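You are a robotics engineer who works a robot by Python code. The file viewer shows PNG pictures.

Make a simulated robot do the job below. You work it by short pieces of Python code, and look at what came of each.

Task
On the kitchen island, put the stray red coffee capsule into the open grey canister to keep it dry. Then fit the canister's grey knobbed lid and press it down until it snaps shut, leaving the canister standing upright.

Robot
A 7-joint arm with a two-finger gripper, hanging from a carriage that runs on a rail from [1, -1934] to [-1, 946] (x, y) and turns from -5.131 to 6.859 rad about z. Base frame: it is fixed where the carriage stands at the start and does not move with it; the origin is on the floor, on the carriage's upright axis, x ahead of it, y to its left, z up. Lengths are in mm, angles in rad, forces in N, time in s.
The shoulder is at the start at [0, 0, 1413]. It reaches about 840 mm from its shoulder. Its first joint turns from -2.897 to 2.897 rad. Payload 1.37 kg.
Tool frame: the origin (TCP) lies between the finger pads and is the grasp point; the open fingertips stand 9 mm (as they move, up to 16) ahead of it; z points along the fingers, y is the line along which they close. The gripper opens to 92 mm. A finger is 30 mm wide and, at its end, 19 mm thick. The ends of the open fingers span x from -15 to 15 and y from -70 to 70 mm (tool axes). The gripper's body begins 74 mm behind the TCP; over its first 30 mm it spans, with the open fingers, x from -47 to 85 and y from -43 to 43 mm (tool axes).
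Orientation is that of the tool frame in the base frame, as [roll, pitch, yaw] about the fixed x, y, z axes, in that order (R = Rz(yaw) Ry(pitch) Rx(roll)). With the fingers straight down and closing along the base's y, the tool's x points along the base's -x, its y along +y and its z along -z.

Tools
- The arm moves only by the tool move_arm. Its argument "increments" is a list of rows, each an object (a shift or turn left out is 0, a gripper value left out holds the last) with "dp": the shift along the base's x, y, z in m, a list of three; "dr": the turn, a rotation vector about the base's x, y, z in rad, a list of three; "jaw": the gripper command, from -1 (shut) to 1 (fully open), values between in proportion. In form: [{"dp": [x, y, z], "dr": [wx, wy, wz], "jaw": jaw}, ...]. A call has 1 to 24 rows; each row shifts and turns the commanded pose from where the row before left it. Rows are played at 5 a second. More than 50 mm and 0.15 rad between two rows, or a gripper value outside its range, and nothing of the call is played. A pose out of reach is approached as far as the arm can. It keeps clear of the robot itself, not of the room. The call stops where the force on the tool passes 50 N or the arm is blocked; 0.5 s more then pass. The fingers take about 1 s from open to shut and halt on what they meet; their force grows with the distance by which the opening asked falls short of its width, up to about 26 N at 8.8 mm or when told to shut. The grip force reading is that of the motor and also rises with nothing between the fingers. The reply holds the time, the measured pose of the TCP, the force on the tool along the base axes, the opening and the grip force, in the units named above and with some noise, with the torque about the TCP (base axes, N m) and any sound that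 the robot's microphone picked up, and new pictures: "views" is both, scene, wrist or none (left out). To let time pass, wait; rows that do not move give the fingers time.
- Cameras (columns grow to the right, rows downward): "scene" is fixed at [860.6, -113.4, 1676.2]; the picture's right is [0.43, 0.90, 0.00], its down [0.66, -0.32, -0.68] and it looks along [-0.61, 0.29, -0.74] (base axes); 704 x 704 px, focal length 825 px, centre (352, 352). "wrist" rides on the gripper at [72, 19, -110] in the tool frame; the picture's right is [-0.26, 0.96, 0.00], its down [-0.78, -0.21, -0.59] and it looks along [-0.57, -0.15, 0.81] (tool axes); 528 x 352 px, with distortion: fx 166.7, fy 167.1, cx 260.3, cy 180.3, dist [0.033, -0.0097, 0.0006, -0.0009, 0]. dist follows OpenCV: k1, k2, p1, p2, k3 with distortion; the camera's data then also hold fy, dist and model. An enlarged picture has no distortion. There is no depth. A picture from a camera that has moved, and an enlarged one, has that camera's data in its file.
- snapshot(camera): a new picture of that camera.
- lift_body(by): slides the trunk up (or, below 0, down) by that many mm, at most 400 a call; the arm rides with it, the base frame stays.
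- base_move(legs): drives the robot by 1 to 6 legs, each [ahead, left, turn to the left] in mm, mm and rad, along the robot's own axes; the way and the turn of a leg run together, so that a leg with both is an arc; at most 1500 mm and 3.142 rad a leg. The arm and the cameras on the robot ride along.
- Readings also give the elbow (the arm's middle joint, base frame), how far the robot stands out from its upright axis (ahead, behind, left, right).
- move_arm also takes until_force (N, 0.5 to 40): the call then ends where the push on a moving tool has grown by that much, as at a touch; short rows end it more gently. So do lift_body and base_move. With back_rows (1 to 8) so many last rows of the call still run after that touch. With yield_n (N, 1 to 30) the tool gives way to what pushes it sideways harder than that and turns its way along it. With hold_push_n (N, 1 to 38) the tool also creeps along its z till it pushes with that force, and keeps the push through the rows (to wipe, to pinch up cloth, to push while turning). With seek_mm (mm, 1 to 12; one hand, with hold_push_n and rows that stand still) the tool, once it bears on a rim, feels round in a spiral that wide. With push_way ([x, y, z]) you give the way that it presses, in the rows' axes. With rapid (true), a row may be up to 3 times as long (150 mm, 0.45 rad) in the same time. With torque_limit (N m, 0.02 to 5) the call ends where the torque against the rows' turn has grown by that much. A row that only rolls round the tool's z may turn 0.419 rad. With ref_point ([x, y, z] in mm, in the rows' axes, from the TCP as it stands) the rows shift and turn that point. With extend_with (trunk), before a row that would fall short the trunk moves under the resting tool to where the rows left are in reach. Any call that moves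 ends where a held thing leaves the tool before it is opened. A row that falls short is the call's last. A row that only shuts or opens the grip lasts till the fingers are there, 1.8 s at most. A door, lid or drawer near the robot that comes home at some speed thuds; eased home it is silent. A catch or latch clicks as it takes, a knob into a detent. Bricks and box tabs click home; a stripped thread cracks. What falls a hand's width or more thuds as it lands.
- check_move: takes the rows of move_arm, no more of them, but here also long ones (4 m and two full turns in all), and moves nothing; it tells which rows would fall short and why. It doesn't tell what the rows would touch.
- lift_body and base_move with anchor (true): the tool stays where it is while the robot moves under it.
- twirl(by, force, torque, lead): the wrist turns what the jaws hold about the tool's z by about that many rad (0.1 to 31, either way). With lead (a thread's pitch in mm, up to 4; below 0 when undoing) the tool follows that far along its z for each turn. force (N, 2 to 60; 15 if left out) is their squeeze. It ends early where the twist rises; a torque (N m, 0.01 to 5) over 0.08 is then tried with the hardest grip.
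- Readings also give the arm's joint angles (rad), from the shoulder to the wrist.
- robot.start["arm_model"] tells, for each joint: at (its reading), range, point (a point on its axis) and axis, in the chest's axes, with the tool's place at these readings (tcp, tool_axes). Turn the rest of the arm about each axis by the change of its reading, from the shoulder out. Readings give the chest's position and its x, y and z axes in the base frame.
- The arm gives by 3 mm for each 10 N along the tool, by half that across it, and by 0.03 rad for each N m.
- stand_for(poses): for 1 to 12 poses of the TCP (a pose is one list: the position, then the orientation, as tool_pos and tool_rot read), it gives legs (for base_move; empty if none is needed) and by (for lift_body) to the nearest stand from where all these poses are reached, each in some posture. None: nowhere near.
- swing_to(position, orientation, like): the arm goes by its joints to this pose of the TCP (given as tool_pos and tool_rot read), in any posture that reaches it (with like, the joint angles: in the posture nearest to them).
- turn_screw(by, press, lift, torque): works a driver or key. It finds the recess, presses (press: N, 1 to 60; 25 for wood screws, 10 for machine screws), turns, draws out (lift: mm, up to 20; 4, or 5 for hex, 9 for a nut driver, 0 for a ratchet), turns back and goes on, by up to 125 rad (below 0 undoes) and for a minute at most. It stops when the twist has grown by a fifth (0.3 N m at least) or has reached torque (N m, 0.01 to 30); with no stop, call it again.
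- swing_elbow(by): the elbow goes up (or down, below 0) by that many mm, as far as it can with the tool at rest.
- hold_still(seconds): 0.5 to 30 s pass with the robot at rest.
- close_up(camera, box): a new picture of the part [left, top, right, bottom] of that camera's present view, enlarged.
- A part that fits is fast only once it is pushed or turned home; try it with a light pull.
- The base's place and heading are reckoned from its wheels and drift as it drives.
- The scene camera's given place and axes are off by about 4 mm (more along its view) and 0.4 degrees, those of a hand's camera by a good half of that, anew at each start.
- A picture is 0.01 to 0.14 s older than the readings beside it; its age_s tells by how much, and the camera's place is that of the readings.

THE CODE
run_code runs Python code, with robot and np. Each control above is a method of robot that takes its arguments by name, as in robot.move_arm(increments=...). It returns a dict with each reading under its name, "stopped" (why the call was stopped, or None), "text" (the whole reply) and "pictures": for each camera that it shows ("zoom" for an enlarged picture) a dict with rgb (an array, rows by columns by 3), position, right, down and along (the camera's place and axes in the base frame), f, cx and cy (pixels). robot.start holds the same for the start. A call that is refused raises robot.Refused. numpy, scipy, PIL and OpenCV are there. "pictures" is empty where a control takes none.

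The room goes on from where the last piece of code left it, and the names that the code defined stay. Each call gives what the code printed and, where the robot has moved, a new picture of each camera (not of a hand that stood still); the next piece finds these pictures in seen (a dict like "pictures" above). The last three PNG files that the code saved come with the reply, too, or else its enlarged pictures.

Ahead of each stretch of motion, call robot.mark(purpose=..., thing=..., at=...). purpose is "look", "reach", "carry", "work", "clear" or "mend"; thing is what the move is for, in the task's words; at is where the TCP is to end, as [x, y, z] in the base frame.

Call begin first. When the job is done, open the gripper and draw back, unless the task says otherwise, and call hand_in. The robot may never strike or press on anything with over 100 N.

Request:
begin()

```text
The code runs in /workdir/runs/start0.
clock: 0.0
tool_pos: [252.1, 282.3, 1000.9]
tool_rot: [3.14, 0.0, 3.142]
contact_force: [-0.1, -0.1, 0.3]
torque: [0.0, -0.01, -0.01]
finger_gap: 91.8
finger_force: 0.0
joint angles: [-1.002, -0.03, 0.48, 1.557, 0.0, -2.007, 1.002]
elbow: [53.7, 77.5, 1134.1]
trunk travel left (down, up): [-611.0, 49.0]
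robot x, y, heading: [0.3, -0.7, 0.004]
stands out: [299.0, 94.0, 365.0, 106.0]
chest position: [-0.6, 0.4, 1412.3]
chest axes: [[1.0, 0.0, 0.0], [0.0, 1.0, 0.0], [0.0, 0.0, 1.0]]
at 0 s; pictures: scene, wrist
```

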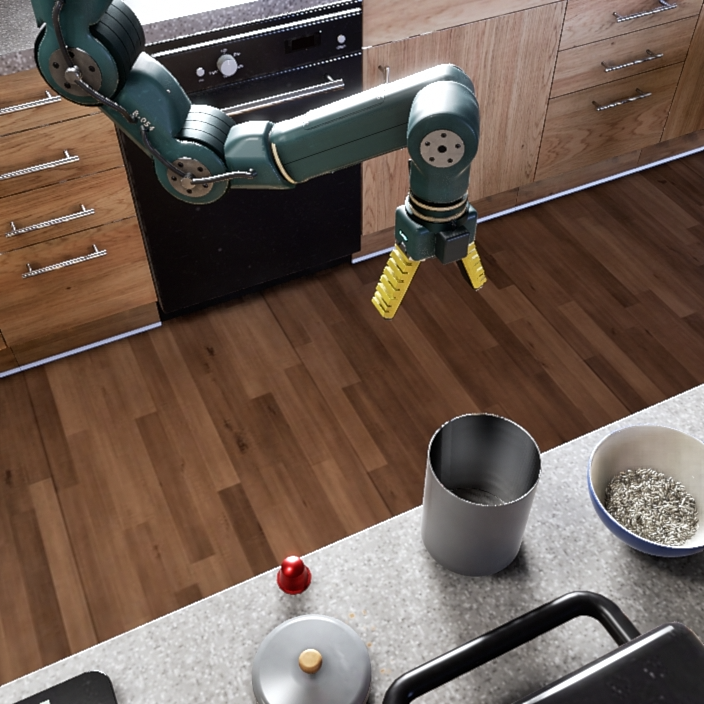

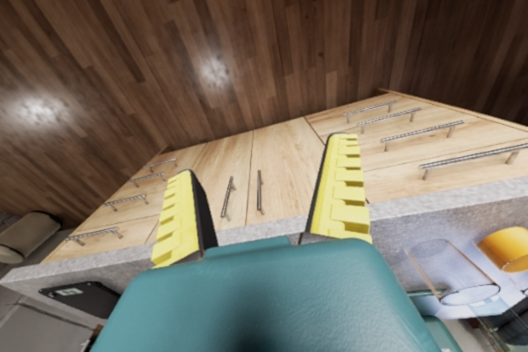

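```python
import json
s=robot.start
for k,v in s.items():
    if k not in('pictures','text'): print(k,v)
for c,p in s['pictures'].items():
    print(c,{k:v for k,v in p.items() if k!='rgb'})
z1=robot.close_up(camera='scene',box=[234,530,394,704])
z2=robot.close_up(camera='scene',box=[392,400,572,590])
z3=robot.close_up(camera='wrist',box=[370,190,528,352])
from PIL import Image
for i,z in enumerate([z1,z2,z3]):
    p=z['pictures']['zoom']; print(p['rgb'].shape,{k:v for k,v in p.items() if k!='rgb'})
    Image.fromarray(p['rgb']).save(f'z{i}.png')
```

```text
stopped None
clock 0.0
tool_pos [252.1, 282.3, 1000.9]
tool_rot [3.14, 0.0, 3.142]
contact_force [-0.1, -0.1, 0.3]
torque [0.0, -0.01, -0.01]
finger_gap 91.8
finger_force 0.0
joint angles [-1.002, -0.03, 0.48, 1.557, 0.0, -2.007, 1.002]
elbow [53.7, 77.5, 1134.1]
trunk travel left (down, up) [-611.0, 49.0]
robot x, y, heading [0.3, -0.7, 0.004]
stands out [299.0, 94.0, 365.0, 106.0]
chest position [-0.6, 0.4, 1412.3]
chest axes [[1.0, 0.0, 0.0], [0.0, 1.0, 0.0], [0.0, 0.0, 1.0]]
arm_model {'at': [-1.00234, -0.03019, 0.48084, 1.55614, 0.0, -2.00678, 1.00252], 'range': [[-2.86234, 2.86234], [-1.15192, 2.16421], [-0.45379, 1.65806], [0.03491, 2.56563], [-2.86234, 2.86234], [-2.00713, 2.00713], [-3.00197, 3.00197]], 'point': [[0.0, 0.0, 98.3], [0.0, 0.0, 0.0], [-2.5, -4.0, -155.8], [51.0, 79.8, -280.8], [104.5, 163.5, -273.3], [252.0, 282.3, -189.6], [252.0, 282.3, -259.6]], 'axis': [[0.0, 0.0, -1.0], [0.8427, -0.5383, 0.0], [0.8427, -0.5383, 0.0], [0.8427, -0.5383, 0.0], [0.488, 0.7639, 0.4223], [0.8427, -0.5383, 0.0], [0.0, 0.0, -1.0]], 'slides': [False, False, False, False, False, False, False], 'tcp': [252.0, 282.3, -412.6], 'tool_axes': [[-1.0, 0.0001, 0.0], [0.0001, 1.0, 0.0], [0.0, 0.0, -1.0]]}
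scene {'position': array([ 860.6, -113.4, 1676.2]), 'right': array([0.4342, 0.9008, 0.    ]), 'down': array([ 0.663 , -0.3195, -0.677 ]), 'along': array([-0.6099,  0.2939, -0.7359]), 'f': 824.9, 'cx': 352.0, 'cy': 352.0, 'age_s': 0.103}
wrist {'position': array([ 180.3,  300.4, 1110.9]), 'right': array([ 2.613e-01,  9.652e-01, -4.000e-04]), 'down': array([ 0.7793, -0.2108,  0.59  ]), 'along': array([ 0.5694, -0.1544, -0.8074]), 'f': 166.7, 'cx': 260.3, 'cy': 180.3, 'fy': 167.1, 'dist': array([ 0.033 , -0.0097,  0.0006, -0.0009,  0.    ]), 'model': 'radial', 'age_s': 0.107}
(704, 704, 3) {'position': array([ 860.6, -113.4, 1676.2]), 'right': array([0.4342, 0.9008, 0.    ]), 'down': array([ 0.663 , -0.3195, -0.677 ]), 'along': array([-0.6099,  0.2939, -0.7359]), 'f': 3337.6, 'cx': 505.7, 'cy': -720.2, 'age_s': 0.103}
(704, 704, 3) {'position': array([ 860.6, -113.4, 1676.2]), 'right': array([0.4342, 0.9008, 0.    ]), 'down': array([ 0.663 , -0.3195, -0.677 ]), 'along': array([-0.6099,  0.2939, -0.7359]), 'f': 3056.5, 'cx': -129.7, 'cy': -177.9, 'age_s': 0.103}
(354, 528, 3) {'position': array([ 180.3,  300.4, 1110.9]), 'right': array([ 2.613e-01,  9.652e-01, -4.000e-04]), 'down': array([ 0.7793, -0.2108,  0.59  ]), 'along': array([ 0.5694, -0.1544, -0.8074]), 'f': 359.6, 'cx': -71.8, 'cy': -20.1, 'age_s': 0.107}
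at 0 s; pictures: z0.png, z1.png, z2.png
```

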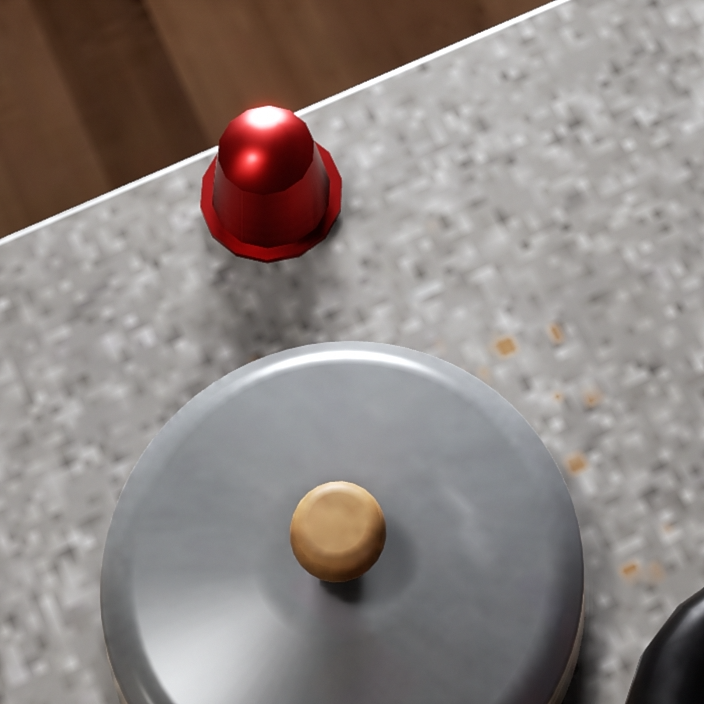

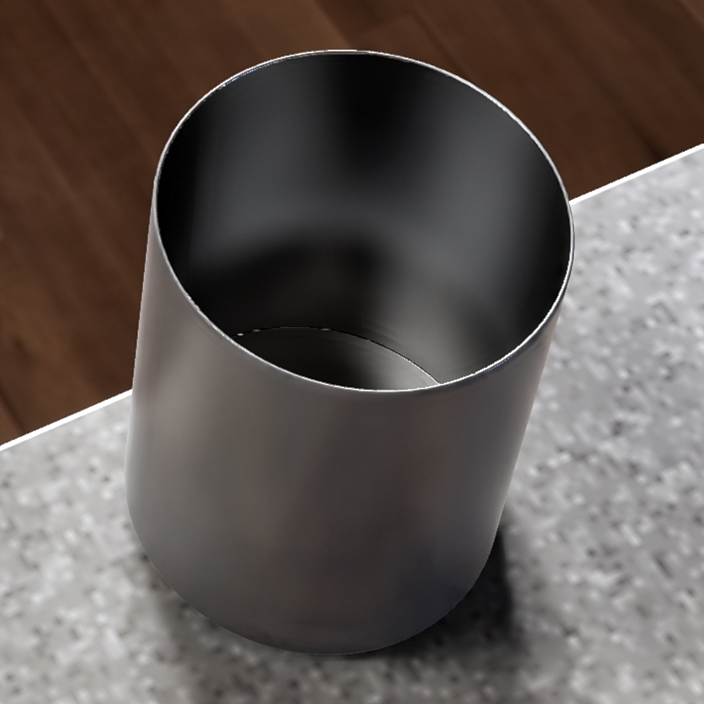

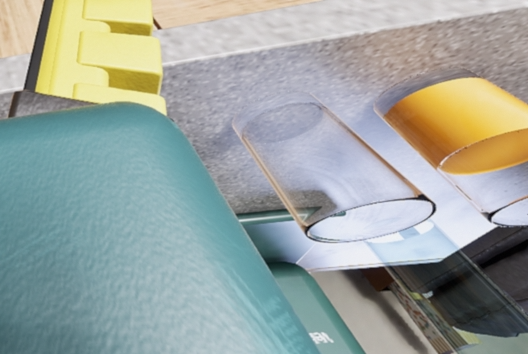

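```python
import cv2
def ray(p,u,v):
    if 'dist' in p and p.get('dist') is not None:
        K=np.array([[p['f'],0,p['cx']],[0,p.get('fy',p['f']),p['cy']],[0,0,1]])
        x,y=cv2.undistortPointsIter(np.array([[[u,v]]],float),K,np.array(p['dist']),None,None,(3,100,1e-9))[0,0]
    else:
        x=(u-p['cx'])/p['f'];y=(v-p['cy'])/p.get('fy',p['f'])
    d=x*np.array(p['right'])+y*np.array(p['down'])+np.array(p['along'])
    return np.array(p['position'],float),d/np.linalg.norm(d)
def onz(p,u,v,z):
    o,d=ray(p,u,v);return o+d*(z-o[2])/d[2]
def proj(p,P):
    P=np.atleast_2d(P)-np.array(p['position'])
    c=np.stack([P@p['right'],P@p['down'],P@p['along']],1)
    if p.get('dist') is not None:
        K=np.array([[p['f'],0,p['cx']],[0,p.get('fy',p['f']),p['cy']],[0,0,1]])
        return cv2.projectPoints(c,np.zeros(3),np.zeros(3),K,np.array(p['dist']))[0][:,0]
    return np.stack([c[:,0]/c[:,2]*p['f']+p['cx'],c[:,1]/c[:,2]*p.get('fy',p['f'])+p['cy']],1)
S0=s['pictures']['scene'];W0=s['pictures']['wrist']
Z1=z1['pictures']['zoom'];Z2=z2['pictures']['zoom'];Z3=z3['pictures']['zoom']
for z in (850,900,950):
    print(z,onz(Z1,0,241,z),onz(Z1,565,0,z),onz(Z2,0,447,z),onz(Z2,703,146,z))
Image.fromarray(W0['rgb']).resize((1584,1056),Image.BICUBIC).save('w.png')
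z4=robot.close_up(camera='wrist',box=[0,210,180,330]);Z4=z4['pictures']['zoom']
Image.fromarray(Z4['rgb']).save('z4.png')
z5=robot.close_up(camera='wrist',box=[180,180,330,280]);Z5=z5['pictures']['zoom']
Image.fromarray(Z5['rgb']).save('z5.png')
```

```text
850 [430.35691881 -55.35282706 850.        ] [430.51861163 112.32097684 850.        ] [429.76394741 138.72121736 850.        ] [429.5686947  403.66656962 850.        ]
900 [456.39438439 -58.86572787 900.        ] [456.54629187  98.66078701 900.        ] [455.83729845 123.46333686 900.        ] [455.65386205 372.37471718 900.        ]
950 [482.43184996 -62.37862868 950.        ] [482.57397212  85.00059717 950.        ] [481.91064949 108.20545636 950.        ] [481.7390294  341.08286475 950.        ]
at 0 s; pictures: w.png, z4.png, z5.png
```

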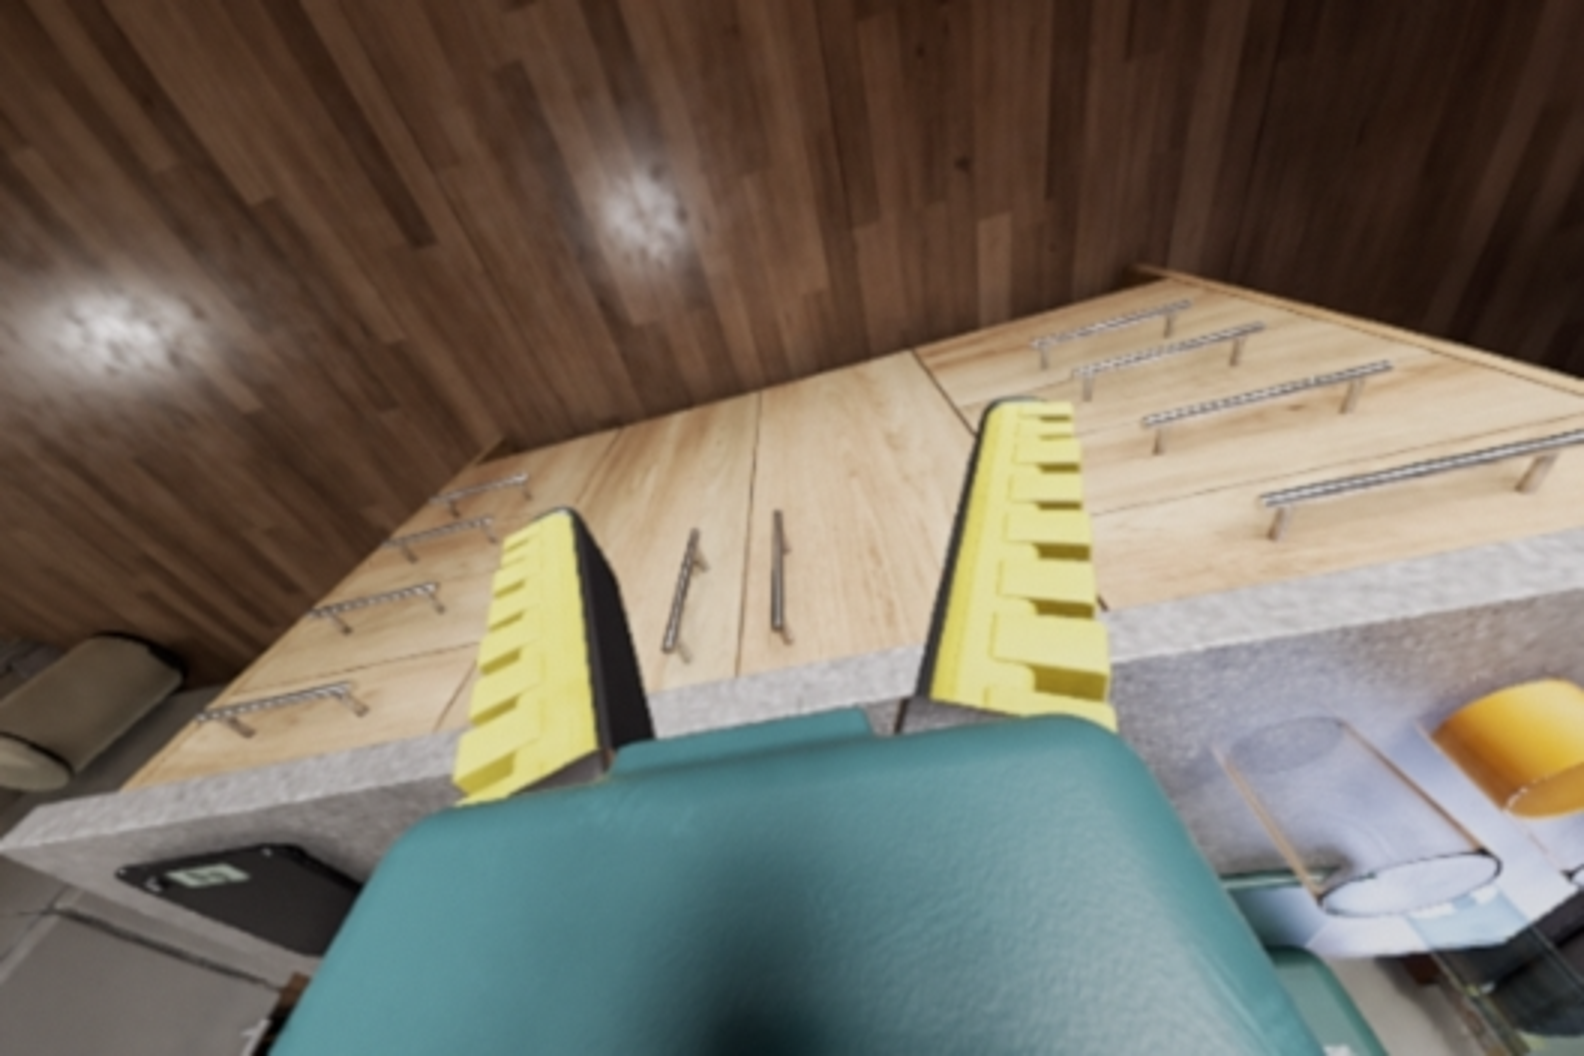

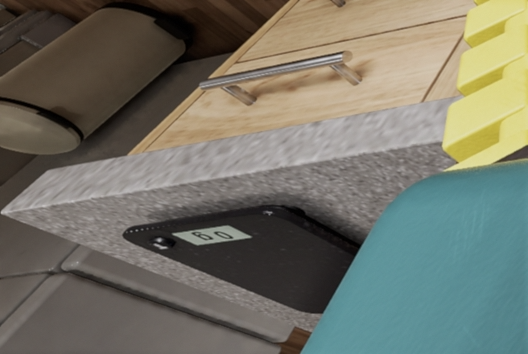

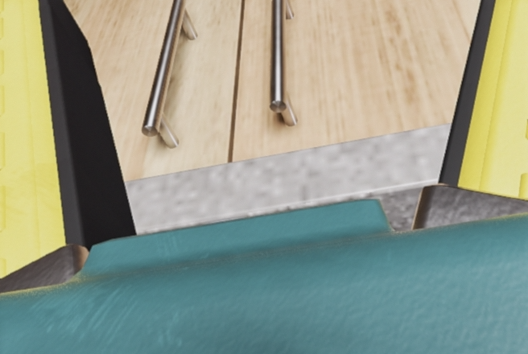

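```python
for z in (850,900,920,950):
    print(z,onz(Z4,3,213,z).round(1),onz(Z4,440,141,z).round(1),onz(Z5,435,182,z).round(1),onz(Z3,165,65,z).round(1),onz(Z3,527,9,z).round(1))
```

```text
850 [ 547.9 -716.6  850. ] [ 545.9 -123.6  850. ] [542.3 313.6 850. ] [541.9 468.8 850. ] [546.6 793.1 850. ]
900 [ 477.4 -521.7  900. ] [475.8 -42.4 900. ] [472.9 311.  900. ] [472.6 436.6 900. ] [476.4 698.7 900. ]
920 [ 449.2 -443.8  920. ] [447.8  -9.9 920. ] [445.2 310.  920. ] [444.9 423.7 920. ] [448.3 660.9 920. ]
950 [ 407.  -326.8  950. ] [405.8  38.9 950. ] [403.5 308.5 950. ] [403.3 404.3 950. ] [406.2 604.2 950. ]
at 0 s; pictures: none, as the robot has not moved
```

```python
from scipy.optimize import least_squares
def fitc(p,pts,z):
    P=np.array([onz(p,u,v,z)[:2] for u,v in pts])
    r=least_squares(lambda q:np.linalg.norm(P-q[:2],axis=1)-q[2],[*P.mean(0),30])
    return r.x.round(1),np.abs(r.fun).max().round(2)
rim=[(340,49),(153,205),(575,240),(395,393),(220,86),(480,88),(210,323),(520,345),(300,378)]
bot=[(127,500),(140,550),(200,615),(270,648),(335,655),(400,645),(470,597),(492,550)]
print('bot',fitc(Z2,bot,910))
for z in (1020,1030,1040,1050,1060,1070): print(z,fitc(Z2,rim,z))
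lid=[(340,341),(101,590),(584,590),(200,388),(480,385),(130,475),(555,470),(120,690)]
for z in (910,920,930,940): print('lid',z,fitc(Z1,lid,z))
kn=[(338,481),(290,531),(386,531),(338,582)]
for z in (930,940,950,960,970): print('knob',z,fitc(Z1,kn,z))
cap=[(201,200),(342,190),(272,261),(222,245),(322,243),(210,168),(330,157)]
print('cap',fitc(Z1,cap,911))
ct=[(218,150),(314,148),(266,194),(266,106)]
for z in (930,935,940): print('captop',z,fitc(Z1,ct,z))
z6=robot.close_up(camera='scene',box=[364,450,704,704]);Z6=z6['pictures']['zoom']
Image.fromarray(Z6['rgb']).save('z6.png')
```

```text
bot (array([510.2, 194.3,  53.2]), np.float64(0.69))
1020 (array([497.4, 204.3,  54.4]), np.float64(0.72))
1030 (array([503. , 199.5,  53.5]), np.float64(0.71))
1040 (array([508.5, 194.7,  52.7]), np.float64(0.7))
1050 (array([514. , 189.8,  51.9]), np.float64(0.69))
1060 (array([519.6, 185. ,  51.1]), np.float64(0.67))
1070 (array([525.1, 180.1,  50.2]), np.float64(0.66))
lid 910 (array([572.8, -16.8,  55.4]), np.float64(0.78))
lid 920 (array([576.6, -18.1,  54.7]), np.float64(0.77))
lid 930 (array([580.3, -19.4,  54. ]), np.float64(0.76))
lid 940 (array([584.1, -20.6,  53.2]), np.float64(0.75))
knob 930 (array([571.7, -16.2,  11.2]), np.float64(0.34))
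knob 940 (array([575.6, -17.5,  11. ]), np.float64(0.34))
knob 950 (array([579.4, -18.8,  10.9]), np.float64(0.34))
knob 960 (array([583.3, -20.1,  10.7]), np.float64(0.33))
knob 970 (array([587.2, -21.4,  10.6]), np.float64(0.33))
cap (array([480.1,   5.4,  17.6]), np.float64(0.4))
captop 930 (array([477.6,   6. ,  11.8]), np.float64(0.04))
captop 935 (array([480.1,   5.2,  11.7]), np.float64(0.04))
captop 940 (array([482.7,   4.4,  11.6]), np.float64(0.04))
at 0 s; pictures: z6.png
```

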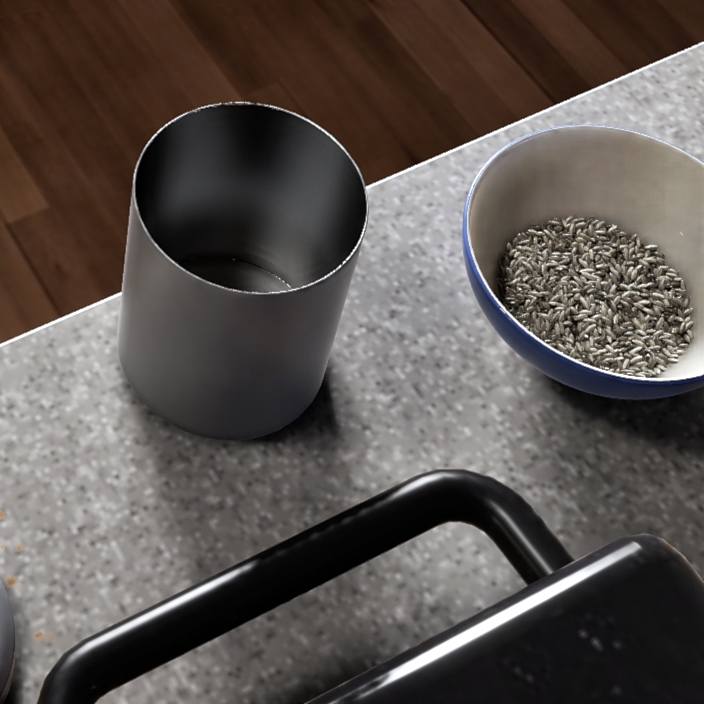

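```python
cur=np.array(s['tool_pos'])
wps=[(480,5,1000),(480,5,930),(485,20,1085),(510,194,1085),(510,194,985),(510,194,1085),(580,-19,1060),(580,-19,945),(570,-10,1110),(510,194,1110),(510,194,1070)]
rows=[];p=cur.copy()
for w in wps:
    rows.append({'dp':list((np.array(w)-p)/1000)});p=np.array(w,float)
print(robot.check_move(increments=rows)['text'])
print(robot.stand_for(poses=[[*w,np.pi,0,np.pi] for w in wps])['text'])
for z in (950,1000,1050,1100,1150):
    print(z,onz(S0,395,690,z).round(),onz(S0,585,595,z).round(),onz(S0,675,625,z).round(),onz(S0,525,700,z).round())
```

```text
would fall short: row 8 (row 8: the arm is stretched; short by 38.0 mm and 0.0 rad; another posture of the arm reaches the last pose; with extend_with the robot looks for a place from which the rows are in reach)
legs: None
by: None
950 [634.  37. 950.] [634. 239. 950.] [694. 296. 950.] [691. 134. 950.]
1000 [ 650.   27. 1000.] [ 650.  215. 1000.] [ 705.  268. 1000.] [ 702.  117. 1000.]
1050 [ 666.   16. 1050.] [ 665.  191. 1050.] [ 717.  239. 1050.] [ 714.  100. 1050.]
1100 [ 681.    6. 1100.] [ 681.  166. 1100.] [ 728.  211. 1100.] [ 726.   83. 1100.]
1150 [ 697.   -4. 1150.] [ 696.  142. 1150.] [ 740.  183. 1150.] [ 737.   66. 1150.]
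at 0 s; pictures: scene, wrist
```

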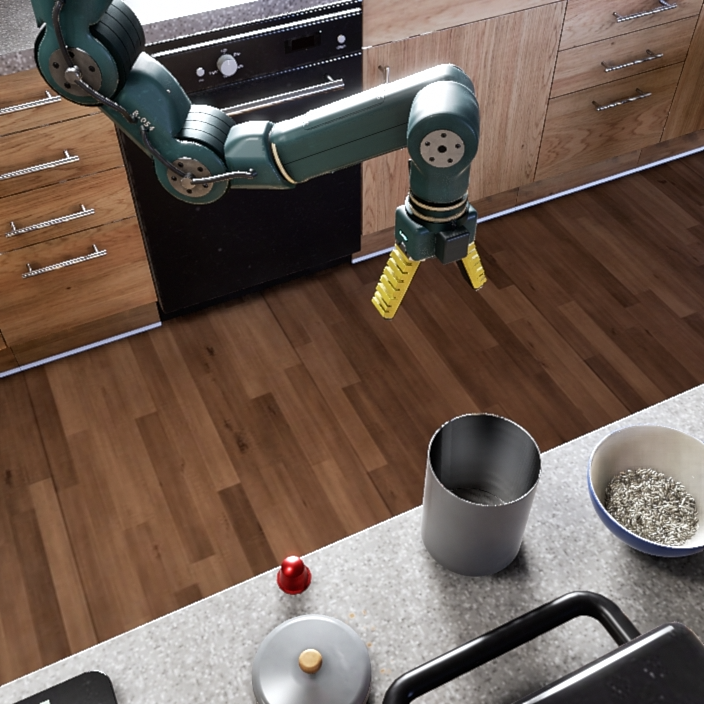

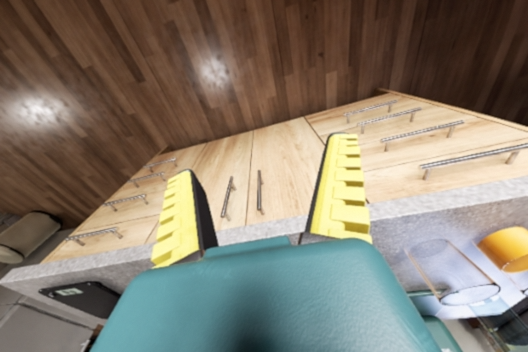

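```python
from scipy.interpolate import PchipInterpolator
def J(g): return float(np.clip(g/46-1,-1,1))
def path(pts,vmax=42,jaw0=None,jaw1=None,n=None):
    pts=np.array(pts,float)
    d=np.r_[0,np.cumsum(np.linalg.norm(np.diff(pts,axis=0),axis=1))]
    f=PchipInterpolator(d,pts); fine=f(np.linspace(0,d[-1],400))
    a=np.r_[0,np.cumsum(np.linalg.norm(np.diff(fine,axis=0),axis=1))];L=a[-1]
    if n is None:
        n=2
        while True:
            w=np.minimum(1,np.minimum(np.arange(1,n+1),np.arange(n,0,-1))/3)
            if L*w.max()/w.sum()<=vmax: break
            n+=1
    w=np.minimum(1,np.minimum(np.arange(1,n+1),np.arange(n,0,-1))/3)
    t=np.r_[0,np.cumsum(w)/w.sum()]
    Q=np.stack([np.interp(t*L,a,fine[:,i]) for i in range(3)],1)
    rows=[{'dp':[float(x) for x in dq/1000]} for dq in np.diff(Q,axis=0)]
    if jaw1 is not None:
        for i,r in enumerate(rows):
            r['jaw']=J(jaw0+(jaw1-jaw0)*min(1,(i+1)/min(n,5)))
    return rows
def show(r):
    print(r['text']); return np.array(r['tool_pos'])
robot.mark(purpose='reach',thing='red coffee capsule',at=[480,5,929])
rows=path([cur,(420,50,1001),(480,5,985)],jaw0=92,jaw1=58)
print(len(rows))
r=robot.move_arm(increments=rows,views='both');cur=show(r)
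W1=r['pictures']['wrist'];S1=r['pictures']['scene']
```

```text
11
clock: 2.7
tool_pos: [480.8, 4.8, 984.3]
tool_rot: [3.138, -0.003, 3.141]
contact_force: [-0.5, -0.2, -0.6]
torque: [0.0, 0.02, -0.02]
finger_gap: 59.0
finger_force: 1.2
joint angles: [-0.134, 0.377, 0.344, 1.086, 0.003, -1.81, 0.134]
elbow: [186.4, 26.6, 1174.2]
joints allow a turn about the tool's z of: [2.793, -3.142]
trunk travel left (down, up): [-611.0, 49.0]
robot x, y, heading: [0.3, -0.7, 0.004]
stands out: [529.0, 94.0, 125.0, 106.0]
chest position: [-0.6, 0.4, 1412.3]
chest axes: [[1.0, 0.0, 0.0001], [0.0, 1.0, 0.0], [-0.0001, 0.0, 1.0]]
at 3 s; pictures: scene, wrist
```

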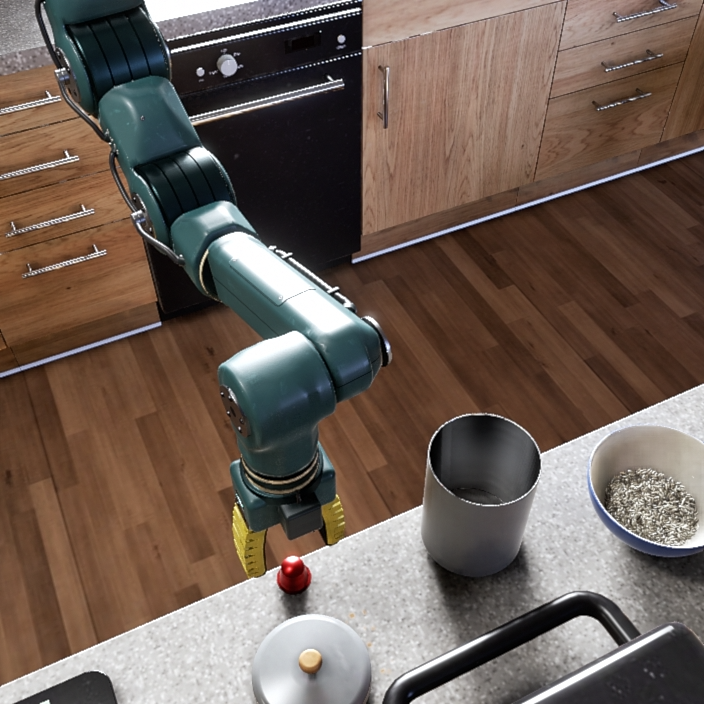

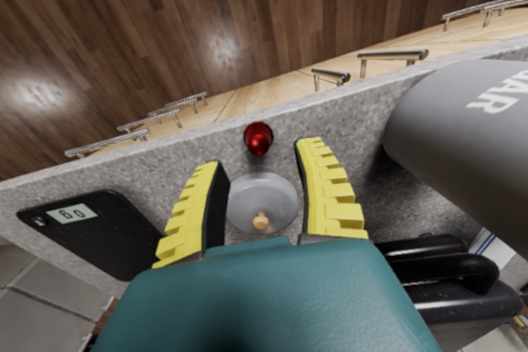

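```python
def cu(cam,box,name,k=2):
    p=robot.close_up(camera=cam,box=box)['pictures']['zoom']
    im=Image.fromarray(p['rgb'])
    if cam=='wrist': im=im.resize((im.width*k,im.height*k),Image.BICUBIC)
    im.save(name+'.png');print(name,p['rgb'].shape,p['f'],p['cx'],p['cy']);return p
A1=cu('wrist',[215,110,303,168],'a1')
A2=cu('wrist',[205,165,320,241],'a2')
A3=cu('scene',[220,470,360,610],'a3')
```

```text
a1 (354, 528, 3) 1002.6 271.5 423.7
a2 (354, 528, 3) 768.3 253.8 73.3
a3 (704, 704, 3) 4148.1 663.8 -593.4
at 3 s; pictures: a1.png, a2.png, a3.png
```

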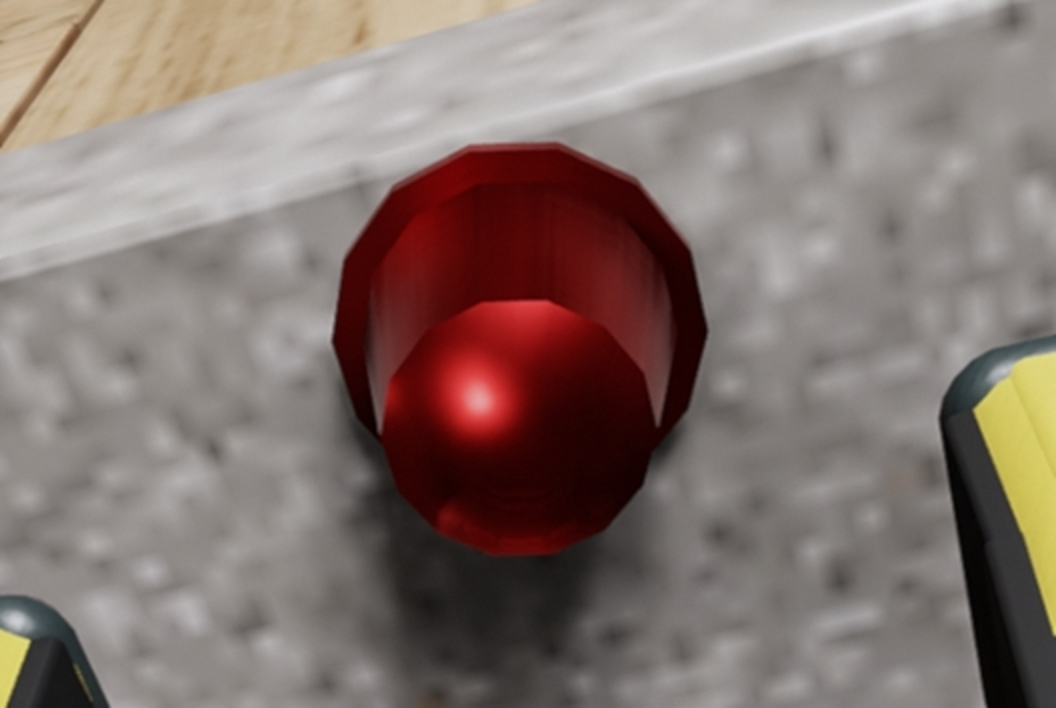

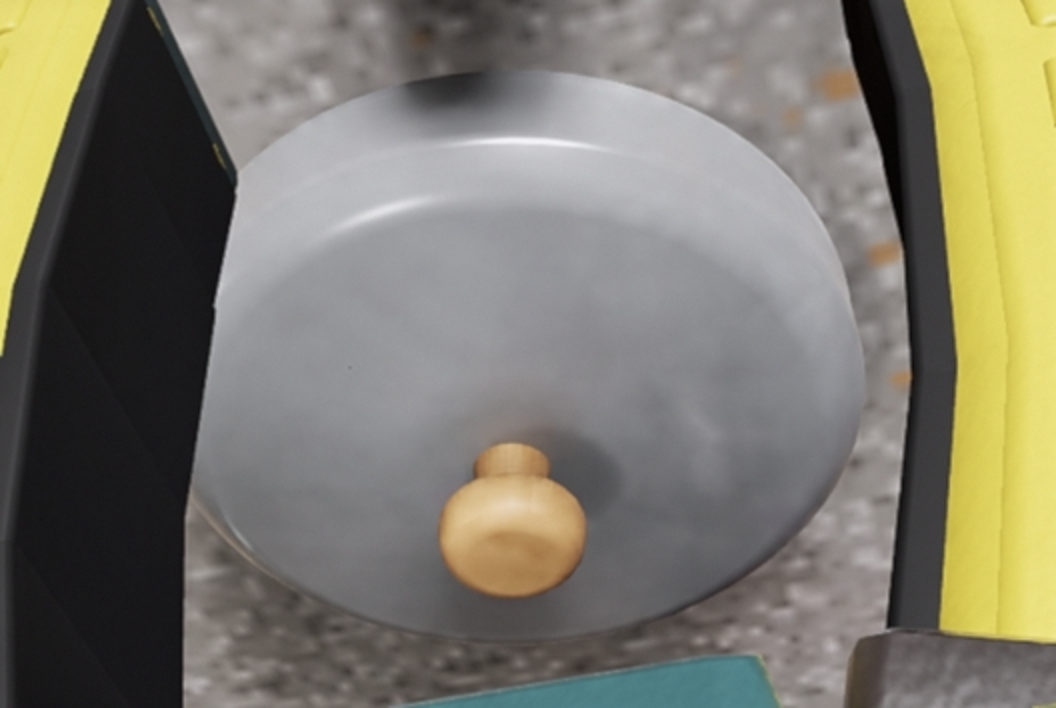

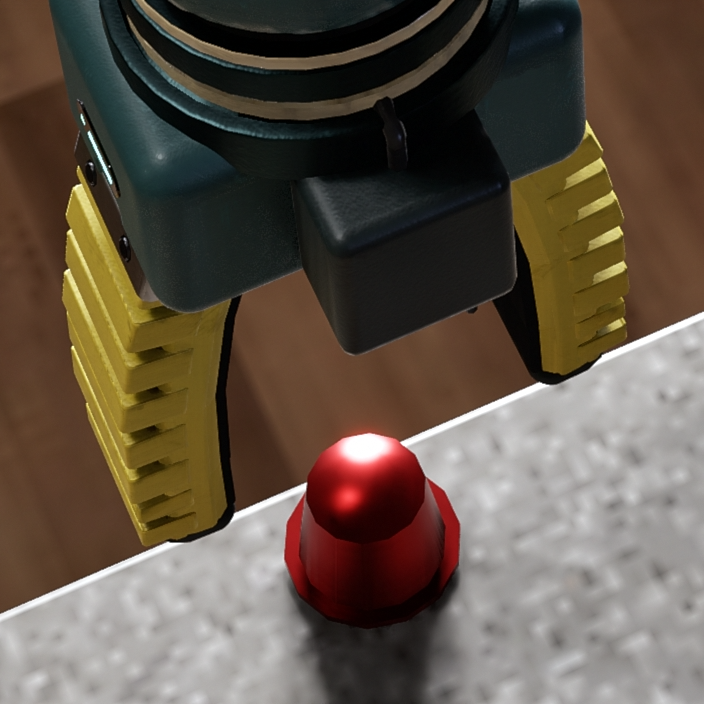

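```python
def tri(*obs):
    A=np.zeros((3,3));b=np.zeros(3);R=[]
    for p,u,v in obs:
        o,d=ray(p,u,v);M=np.eye(3)-np.outer(d,d);A+=M;b+=M@o;R.append((o,M))
    X=np.linalg.solve(A,b);return X.round(1),[round(float(np.linalg.norm(M@(X-o))),2) for o,M in R]
h=lambda L:[(u/2,v/2) for u,v in L]
fl=h([(470,148),(560,146),(638,180),(691,247),(707,332),(690,405),(333,342),(345,262),(393,190),(355,415)])
for z in (906,911,916): print('flange',z,fitc(A1,fl,z),fitc(Z1,cap,z))
tp=h([(484,302),(548,299),(605,325),(645,375),(657,432),(643,487),(383,440),(391,382),(428,330),(500,554),(560,551)])
for z in (930,935,940): print('top',z,fitc(A1,tp,z),fitc(Z1,ct,z))
print('crumb',tri((A2,840/2,85/2),(Z1,505,346)),tri((A2,884/2,254/2),(Z1,576,464)),tri((A2,793/2,118/2),(Z1,484,373)))
print('knob top',tri((A2,513/2,556/2),(Z1,338,526)))
print('knob mid',tri((A2,513/2,536/2),(Z1,338,531)))
lb=h([(240,172),(330,110),(420,78),(510,70),(600,78),(700,115),(780,180),(830,255)])
for z in (906,910,914): print('lid bottom',z,fitc(A2,lb,z))
lt=h([(864,380),(840,480),(770,555),(680,610),(520,642),(400,630),(290,590),(230,540)])
for z in (920,925,930,935): print('lid top',z,fitc(A2,lt,z),fitc(Z1,lid,z))
```

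```text
flange 906 (array([483.3,   1.7,  18.7]), np.float64(0.24)) (array([477.6,   6.2,  17.7]), np.float64(0.4))
flange 911 (array([481.4,   2.2,  18.2]), np.float64(0.23)) (array([480.1,   5.4,  17.6]), np.float64(0.4))
flange 916 (array([479.5,   2.8,  17.7]), np.float64(0.23)) (array([482.6,   4.7,  17.5]), np.float64(0.4))
top 930 (array([483. ,   1.9,  12.3]), np.float64(0.14)) (array([477.6,   6. ,  11.8]), np.float64(0.04))
top 935 (array([480.8,   2.6,  12. ]), np.float64(0.14)) (array([480.1,   5.2,  11.7]), np.float64(0.04))
top 940 (array([478.7,   3.2,  11.6]), np.float64(0.13)) (array([482.7,   4.4,  11.6]), np.float64(0.04))
crumb (array([541.6,  38.8, 913.5]), [1.27, 1.27]) (array([574.9,  41.1, 913.4]), [1.36, 1.36]) (array([545.5,  31.4, 913.6]), [1.25, 1.25])
knob top (array([580. , -20.2, 954.8]), [1.23, 1.23])
knob mid (array([579.7, -20.2, 951.5]), [1.18, 1.18])
lid bottom 906 (array([584.4, -23.3,  55.3]), np.float64(0.49))
lid bottom 910 (array([580.8, -22.3,  54.1]), np.float64(0.48))
lid bottom 914 (array([577.1, -21.4,  53. ]), np.float64(0.47))
lid top 920 (array([589. , -24.4,  57.2]), np.float64(0.81)) (array([576.6, -18.1,  54.7]), np.float64(0.77))
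lid top 925 (array([583.9, -23.1,  55.6]), np.float64(0.79)) (array([578.4, -18.7,  54.3]), np.float64(0.77))
lid top 930 (array([578.9, -21.7,  54. ]), np.float64(0.76)) (array([580.3, -19.4,  54. ]), np.float64(0.76))
lid top 935 (array([573.9, -20.4,  52.4]), np.float64(0.74)) (array([582.2, -20. ,  53.6]), np.float64(0.76))
at 3 s; pictures: none, as the robot has not moved
```

```python
robot.mark(purpose='reach',thing='red coffee capsule',at=[481,3,931])
rows=path([cur,(481,3,931)],vmax=20)
rows+= [{'jaw':J(22)},{'jaw':J(22)}]
r=robot.move_arm(increments=rows,views='both');cur=show(r)
B1=cu('wrist',[190,115,330,208],'a1')
B3=cu('scene',[220,500,360,640],'a3')
```

```text
clock: 4.7
tool_pos: [479.9, 3.2, 930.8]
tool_rot: [-3.139, 0.001, 3.14]
contact_force: [0.8, -0.4, 0.2]
mean force: [0.26, -0.28, 0.54]
torque: [0.02, 0.01, 0.02]
finger_gap: 24.1
finger_force: 5.0
joint angles: [-0.133, 0.394, 0.26, 0.991, -0.002, -1.646, 0.133]
elbow: [180.2, 22.2, 1168.4]
joints allow a turn about the tool's z of: [2.793, -3.142]
trunk travel left (down, up): [-611.0, 49.0]
robot x, y, heading: [0.3, -0.7, 0.004]
stands out: [527.0, 94.0, 125.0, 106.0]
chest position: [-0.6, 0.4, 1412.3]
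chest axes: [[1.0, 0.0, 0.0], [0.0, 1.0, 0.0], [0.0, 0.0, 1.0]]
a1 (354, 528, 3) 632.2 264.7 247.6
a3 (704, 704, 3) 4148.1 663.8 -744.2
at 5 s; pictures: scene, wrist, a1.png, a3.png
```

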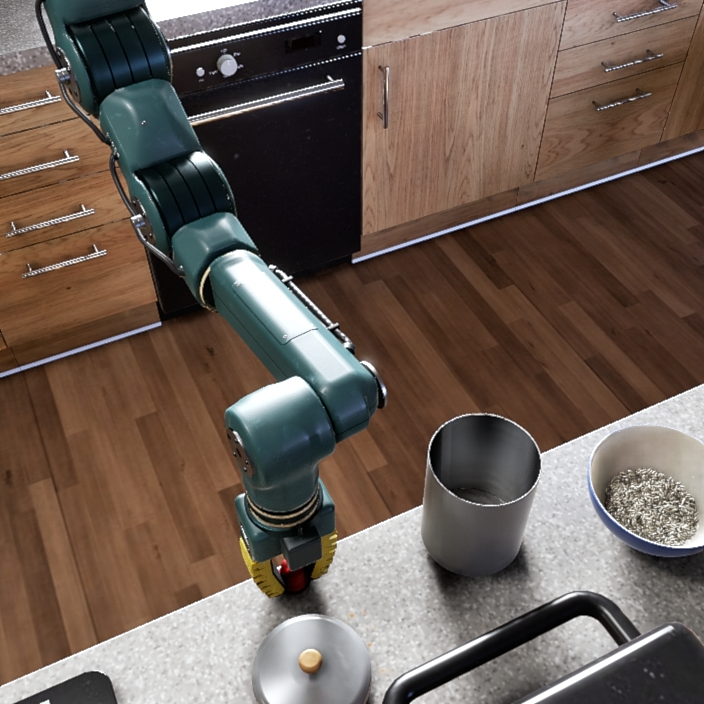

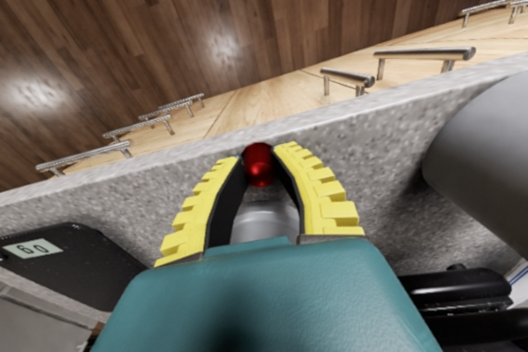

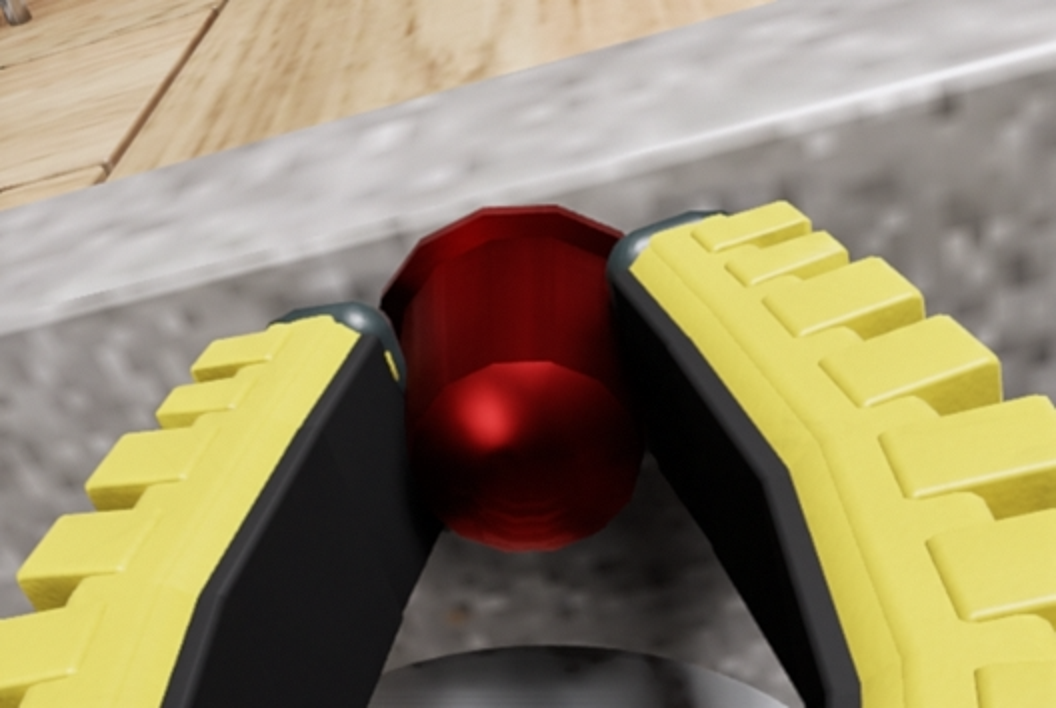

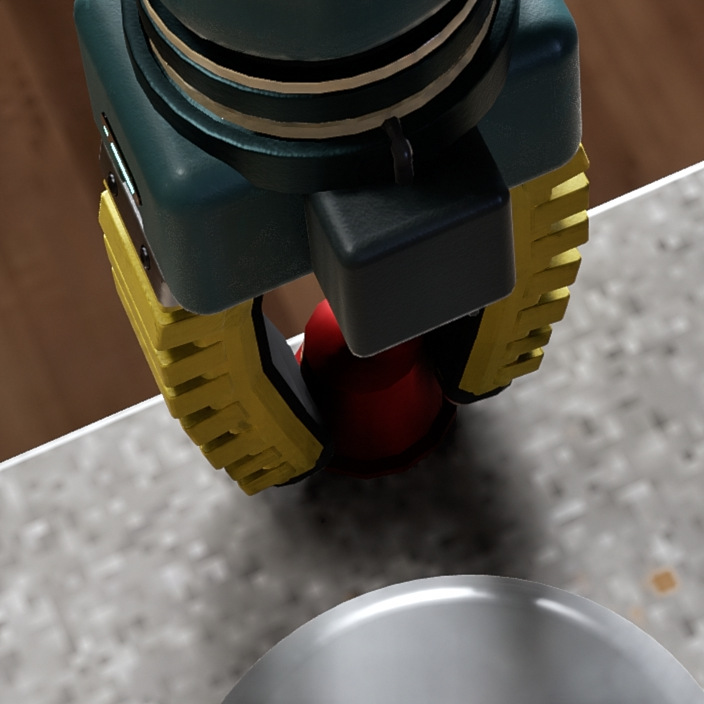

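```python
robot.mark(purpose='carry',thing='red coffee capsule',at=[510,192,1075])
rows=[{'jaw':J(19)}]+path([cur,(480,5,990),(490,70,1075),(502,140,1085),(510,192,1075)],vmax=36)
print(len(rows))
r=robot.move_arm(increments=rows,views='both');cur=show(r)
W2=r['pictures']['wrist'];S2=r['pictures']['scene'];R2=r
C1=cu('wrist',[160,70,360,203],'a1')
C3=cu('scene',[410,360,580,530],'a3')
```

```text
12
clock: 7.8
tool_pos: [510.0, 191.6, 1074.2]
tool_rot: [-3.138, 0.001, 3.14]
contact_force: [0.7, -0.9, 0.6]
torque: [0.0, 0.02, 0.03]
finger_gap: 22.5
finger_force: 8.2
joint angles: [-0.471, 0.709, 0.328, 0.834, -0.003, -1.871, 0.471]
elbow: [226.0, 113.3, 1244.5]
joints allow a turn about the tool's z of: [2.443, -3.491]
trunk travel left (down, up): [-611.0, 49.0]
robot x, y, heading: [0.3, -0.7, 0.004]
stands out: [557.0, 94.0, 293.0, 106.0]
chest position: [-0.6, 0.4, 1412.3]
chest axes: [[1.0, 0.0, 0.0], [0.0, 1.0, 0.0], [0.0, 0.0, 1.0]]
a1 (354, 528, 3) 445.0 264.4 292.0
a3 (704, 704, 3) 3416.1 -240.2 -33.1
at 8 s; pictures: scene, wrist, a1.png, a3.png
```

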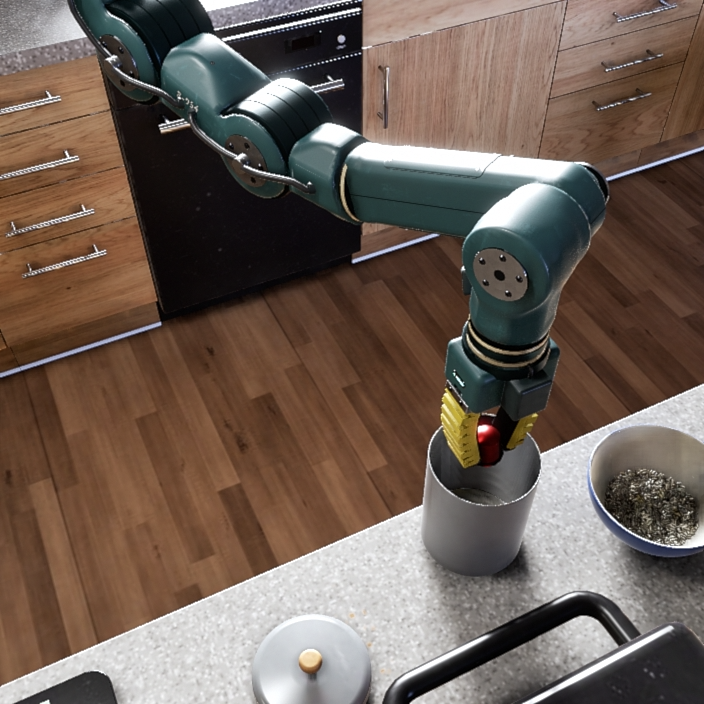

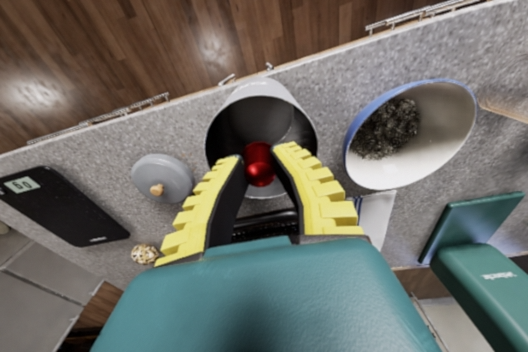

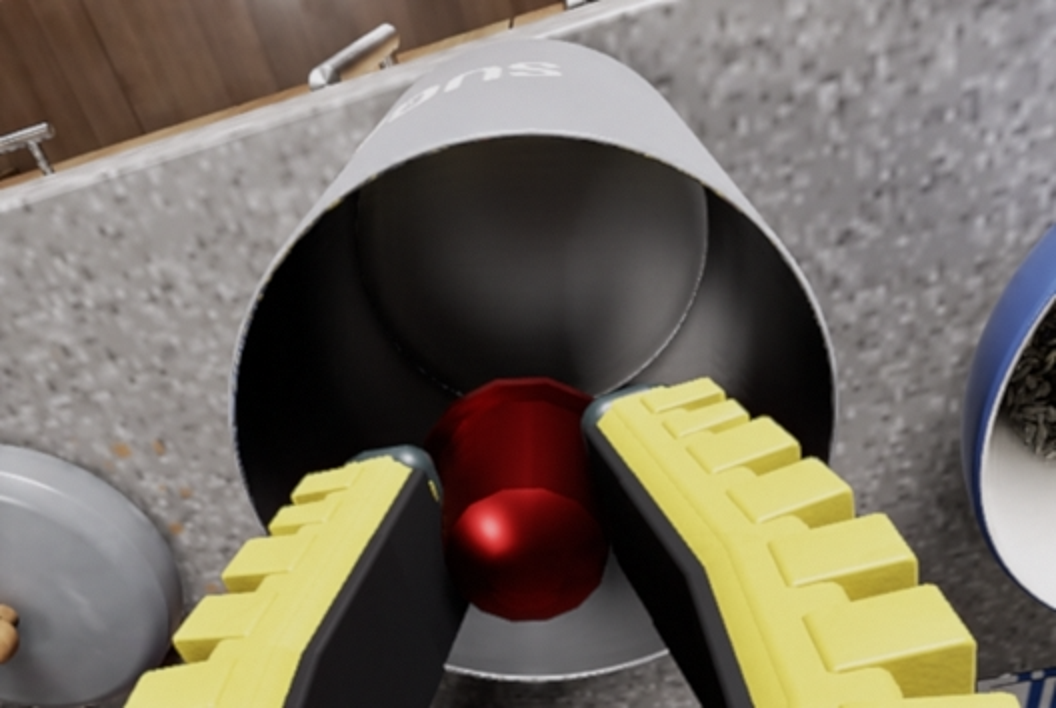

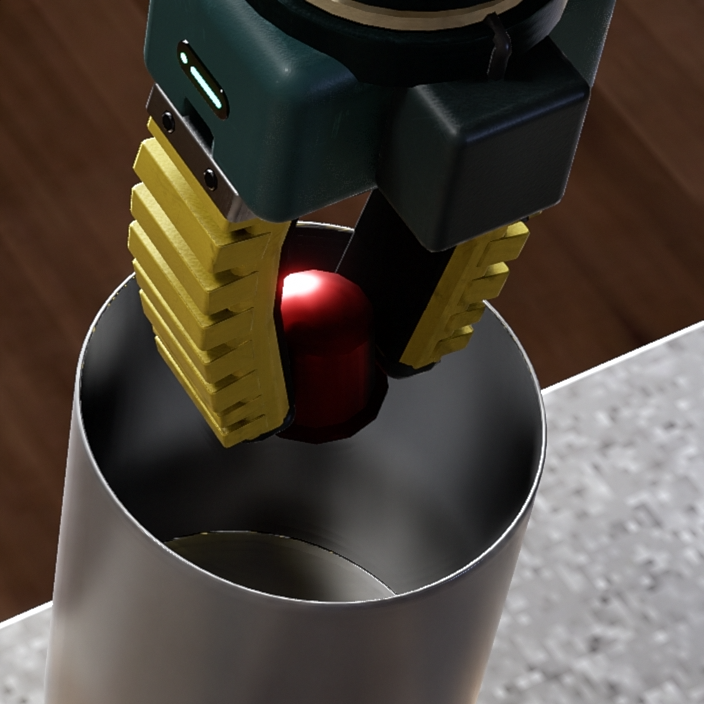

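```python
wr=h([(530,131),(420,153),(330,203),(262,282),(229,400),(240,470),(640,150),(730,200),(800,275),(837,390),(550,681),(460,673),(650,660)])
for z in (1036,1040,1042,1044,1048): print(z,fitc(C1,wr,z),fitc(Z2,rim,z))
# finger outline on plane x = tcp-15
def onx(p,u,v,x):
    o,d=ray(p,u,v);return o+d*(x-o[0])/d[0]
for (u,v) in h([(710,378),(735,400),(772,417),(820,458),(886,515),(936,585),(975,640),(600,425),(585,412),(305,476),(280,508),(248,541),(205,597),(140,675),(410,468),(700,570)]):
    print((u,v),(onx(C1,u,v,cur[0]-15)-cur).round(1))
for (u,v) in [(353,202),(358,222),(365,235),(155,263),(162,240)]:
    print((u,v),(onx(W2,u,v,cur[0]-15)-cur).round(1))
fb=h([(707,230),(690,305),(650,360),(440,383),(400,345),(365,280),(358,210)])
for z in (911,915,920): print('floor',z,fitc(C1,fb,z))
```

```text
1036 (array([515.8, 190.4,  56.2]), np.float64(0.31)) (array([506.3, 196.6,  53. ]), np.float64(0.7))
1040 (array([513.7, 191. ,  54.7]), np.float64(0.3)) (array([508.5, 194.7,  52.7]), np.float64(0.7))
1042 (array([512.6, 191.2,  54. ]), np.float64(0.3)) (array([509.6, 193.7,  52.5]), np.float64(0.69))
1044 (array([511.6, 191.5,  53.2]), np.float64(0.29)) (array([510.7, 192.7,  52.4]), np.float64(0.69))
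1048 (array([509.5, 192.1,  51.7]), np.float64(0.29)) (array([512.9, 190.8,  52.1]), np.float64(0.69))
(355.0, 189.0) [-15.   30.9 -10.3]
(367.5, 200.0) [-15.   32.9  -1.6]
(386.0, 208.5) [-15.   36.4   5.6]
(410.0, 229.0) [-15.   39.2  18.2]
(443.0, 257.5) [-15.   42.4  32.3]
(468.0, 292.5) [-15.   43.   44.9]
(487.5, 320.0) [-15.   43.3  52.9]
(300.0, 212.5) [-15.   14.2  -4. ]
(292.5, 206.0) [-15.   12.3  -9.3]
(152.5, 238.0) [-15.  -32.8 -11.3]
(140.0, 254.0) [-15.  -34.9  -2.5]
(124.0, 270.5) [-15.  -37.9   5.2]
(102.5, 298.5) [-15.  -40.7  17.6]
(70.0, 337.5) [-15.  -44.7  31.8]
(205.0, 234.0) [-15.  -14.6  -5.1]
(350.0, 285.0) [-15.   22.5  34.8]
(353, 202) [-15.   43.8  60.3]
(358, 222) [-15.   41.3  70.2]
(365, 235) [-15.   41.1  75.8]
(155, 263) [-15.  -42.9  73.8]
(162, 240) [-15.  -45.9  62.1]
floor 911 (array([511.5, 191.5,  52. ]), np.float64(0.41))
floor 915 (array([510.4, 191.8,  51.3]), np.float64(0.4))
floor 920 (array([509.1, 192.2,  50.3]), np.float64(0.4))
at 8 s; pictures: none, as the robot has not moved
```

```python
c1=np.array([480.8,4.8,984.3])
for (u,v) in [(361,207),(354,190),(346,170),(337,156),(328,146),(320,138)]:
    print((u,v),(onx(W1,u,v,c1[0]-15)-c1).round(1))
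robot.mark(purpose='carry',thing='red coffee capsule',at=[511,192,981])
rows=path([cur,(511,192.2,981)],vmax=20)
r=robot.move_arm(increments=rows,views='both');cur=show(r)
D1=cu('wrist',[130,100,400,280],'a1')
D3=cu('scene',[410,380,580,550],'a3')
```

```text
(361, 207) [-15.   44.   66.1]
(354, 190) [-15.   45.7  56.3]
(346, 170) [-15.   48.3  41.4]
(337, 156) [-15.   49.2  27. ]
(328, 146) [-15.   48.6  13.2]
(320, 138) [-15.   47.6  -0.8]
clock: 9.5
tool_pos: [511.8, 192.5, 981.7]
tool_rot: [-3.139, -0.001, 3.14]
contact_force: [-0.2, 0.3, -0.4]
torque: [0.0, -0.01, 0.02]
finger_gap: 22.5
finger_force: 8.9
joint angles: [-0.471, 0.747, 0.169, 0.684, -0.002, -1.602, 0.471]
elbow: [221.9, 111.4, 1230.1]
joints allow a turn about the tool's z of: [2.443, -3.491]
trunk travel left (down, up): [-611.0, 49.0]
robot x, y, heading: [0.3, -0.7, 0.004]
stands out: [558.0, 94.0, 290.0, 106.0]
chest position: [-0.7, 0.4, 1412.3]
chest axes: [[1.0, 0.0, -0.0001], [0.0, 1.0, 0.0], [0.0001, 0.0, 1.0]]
a1 (354, 528, 3) 331.5 254.4 158.4
a3 (704, 704, 3) 3416.1 -240.2 -116.0
at 10 s; pictures: scene, wrist, a1.png, a3.png
```

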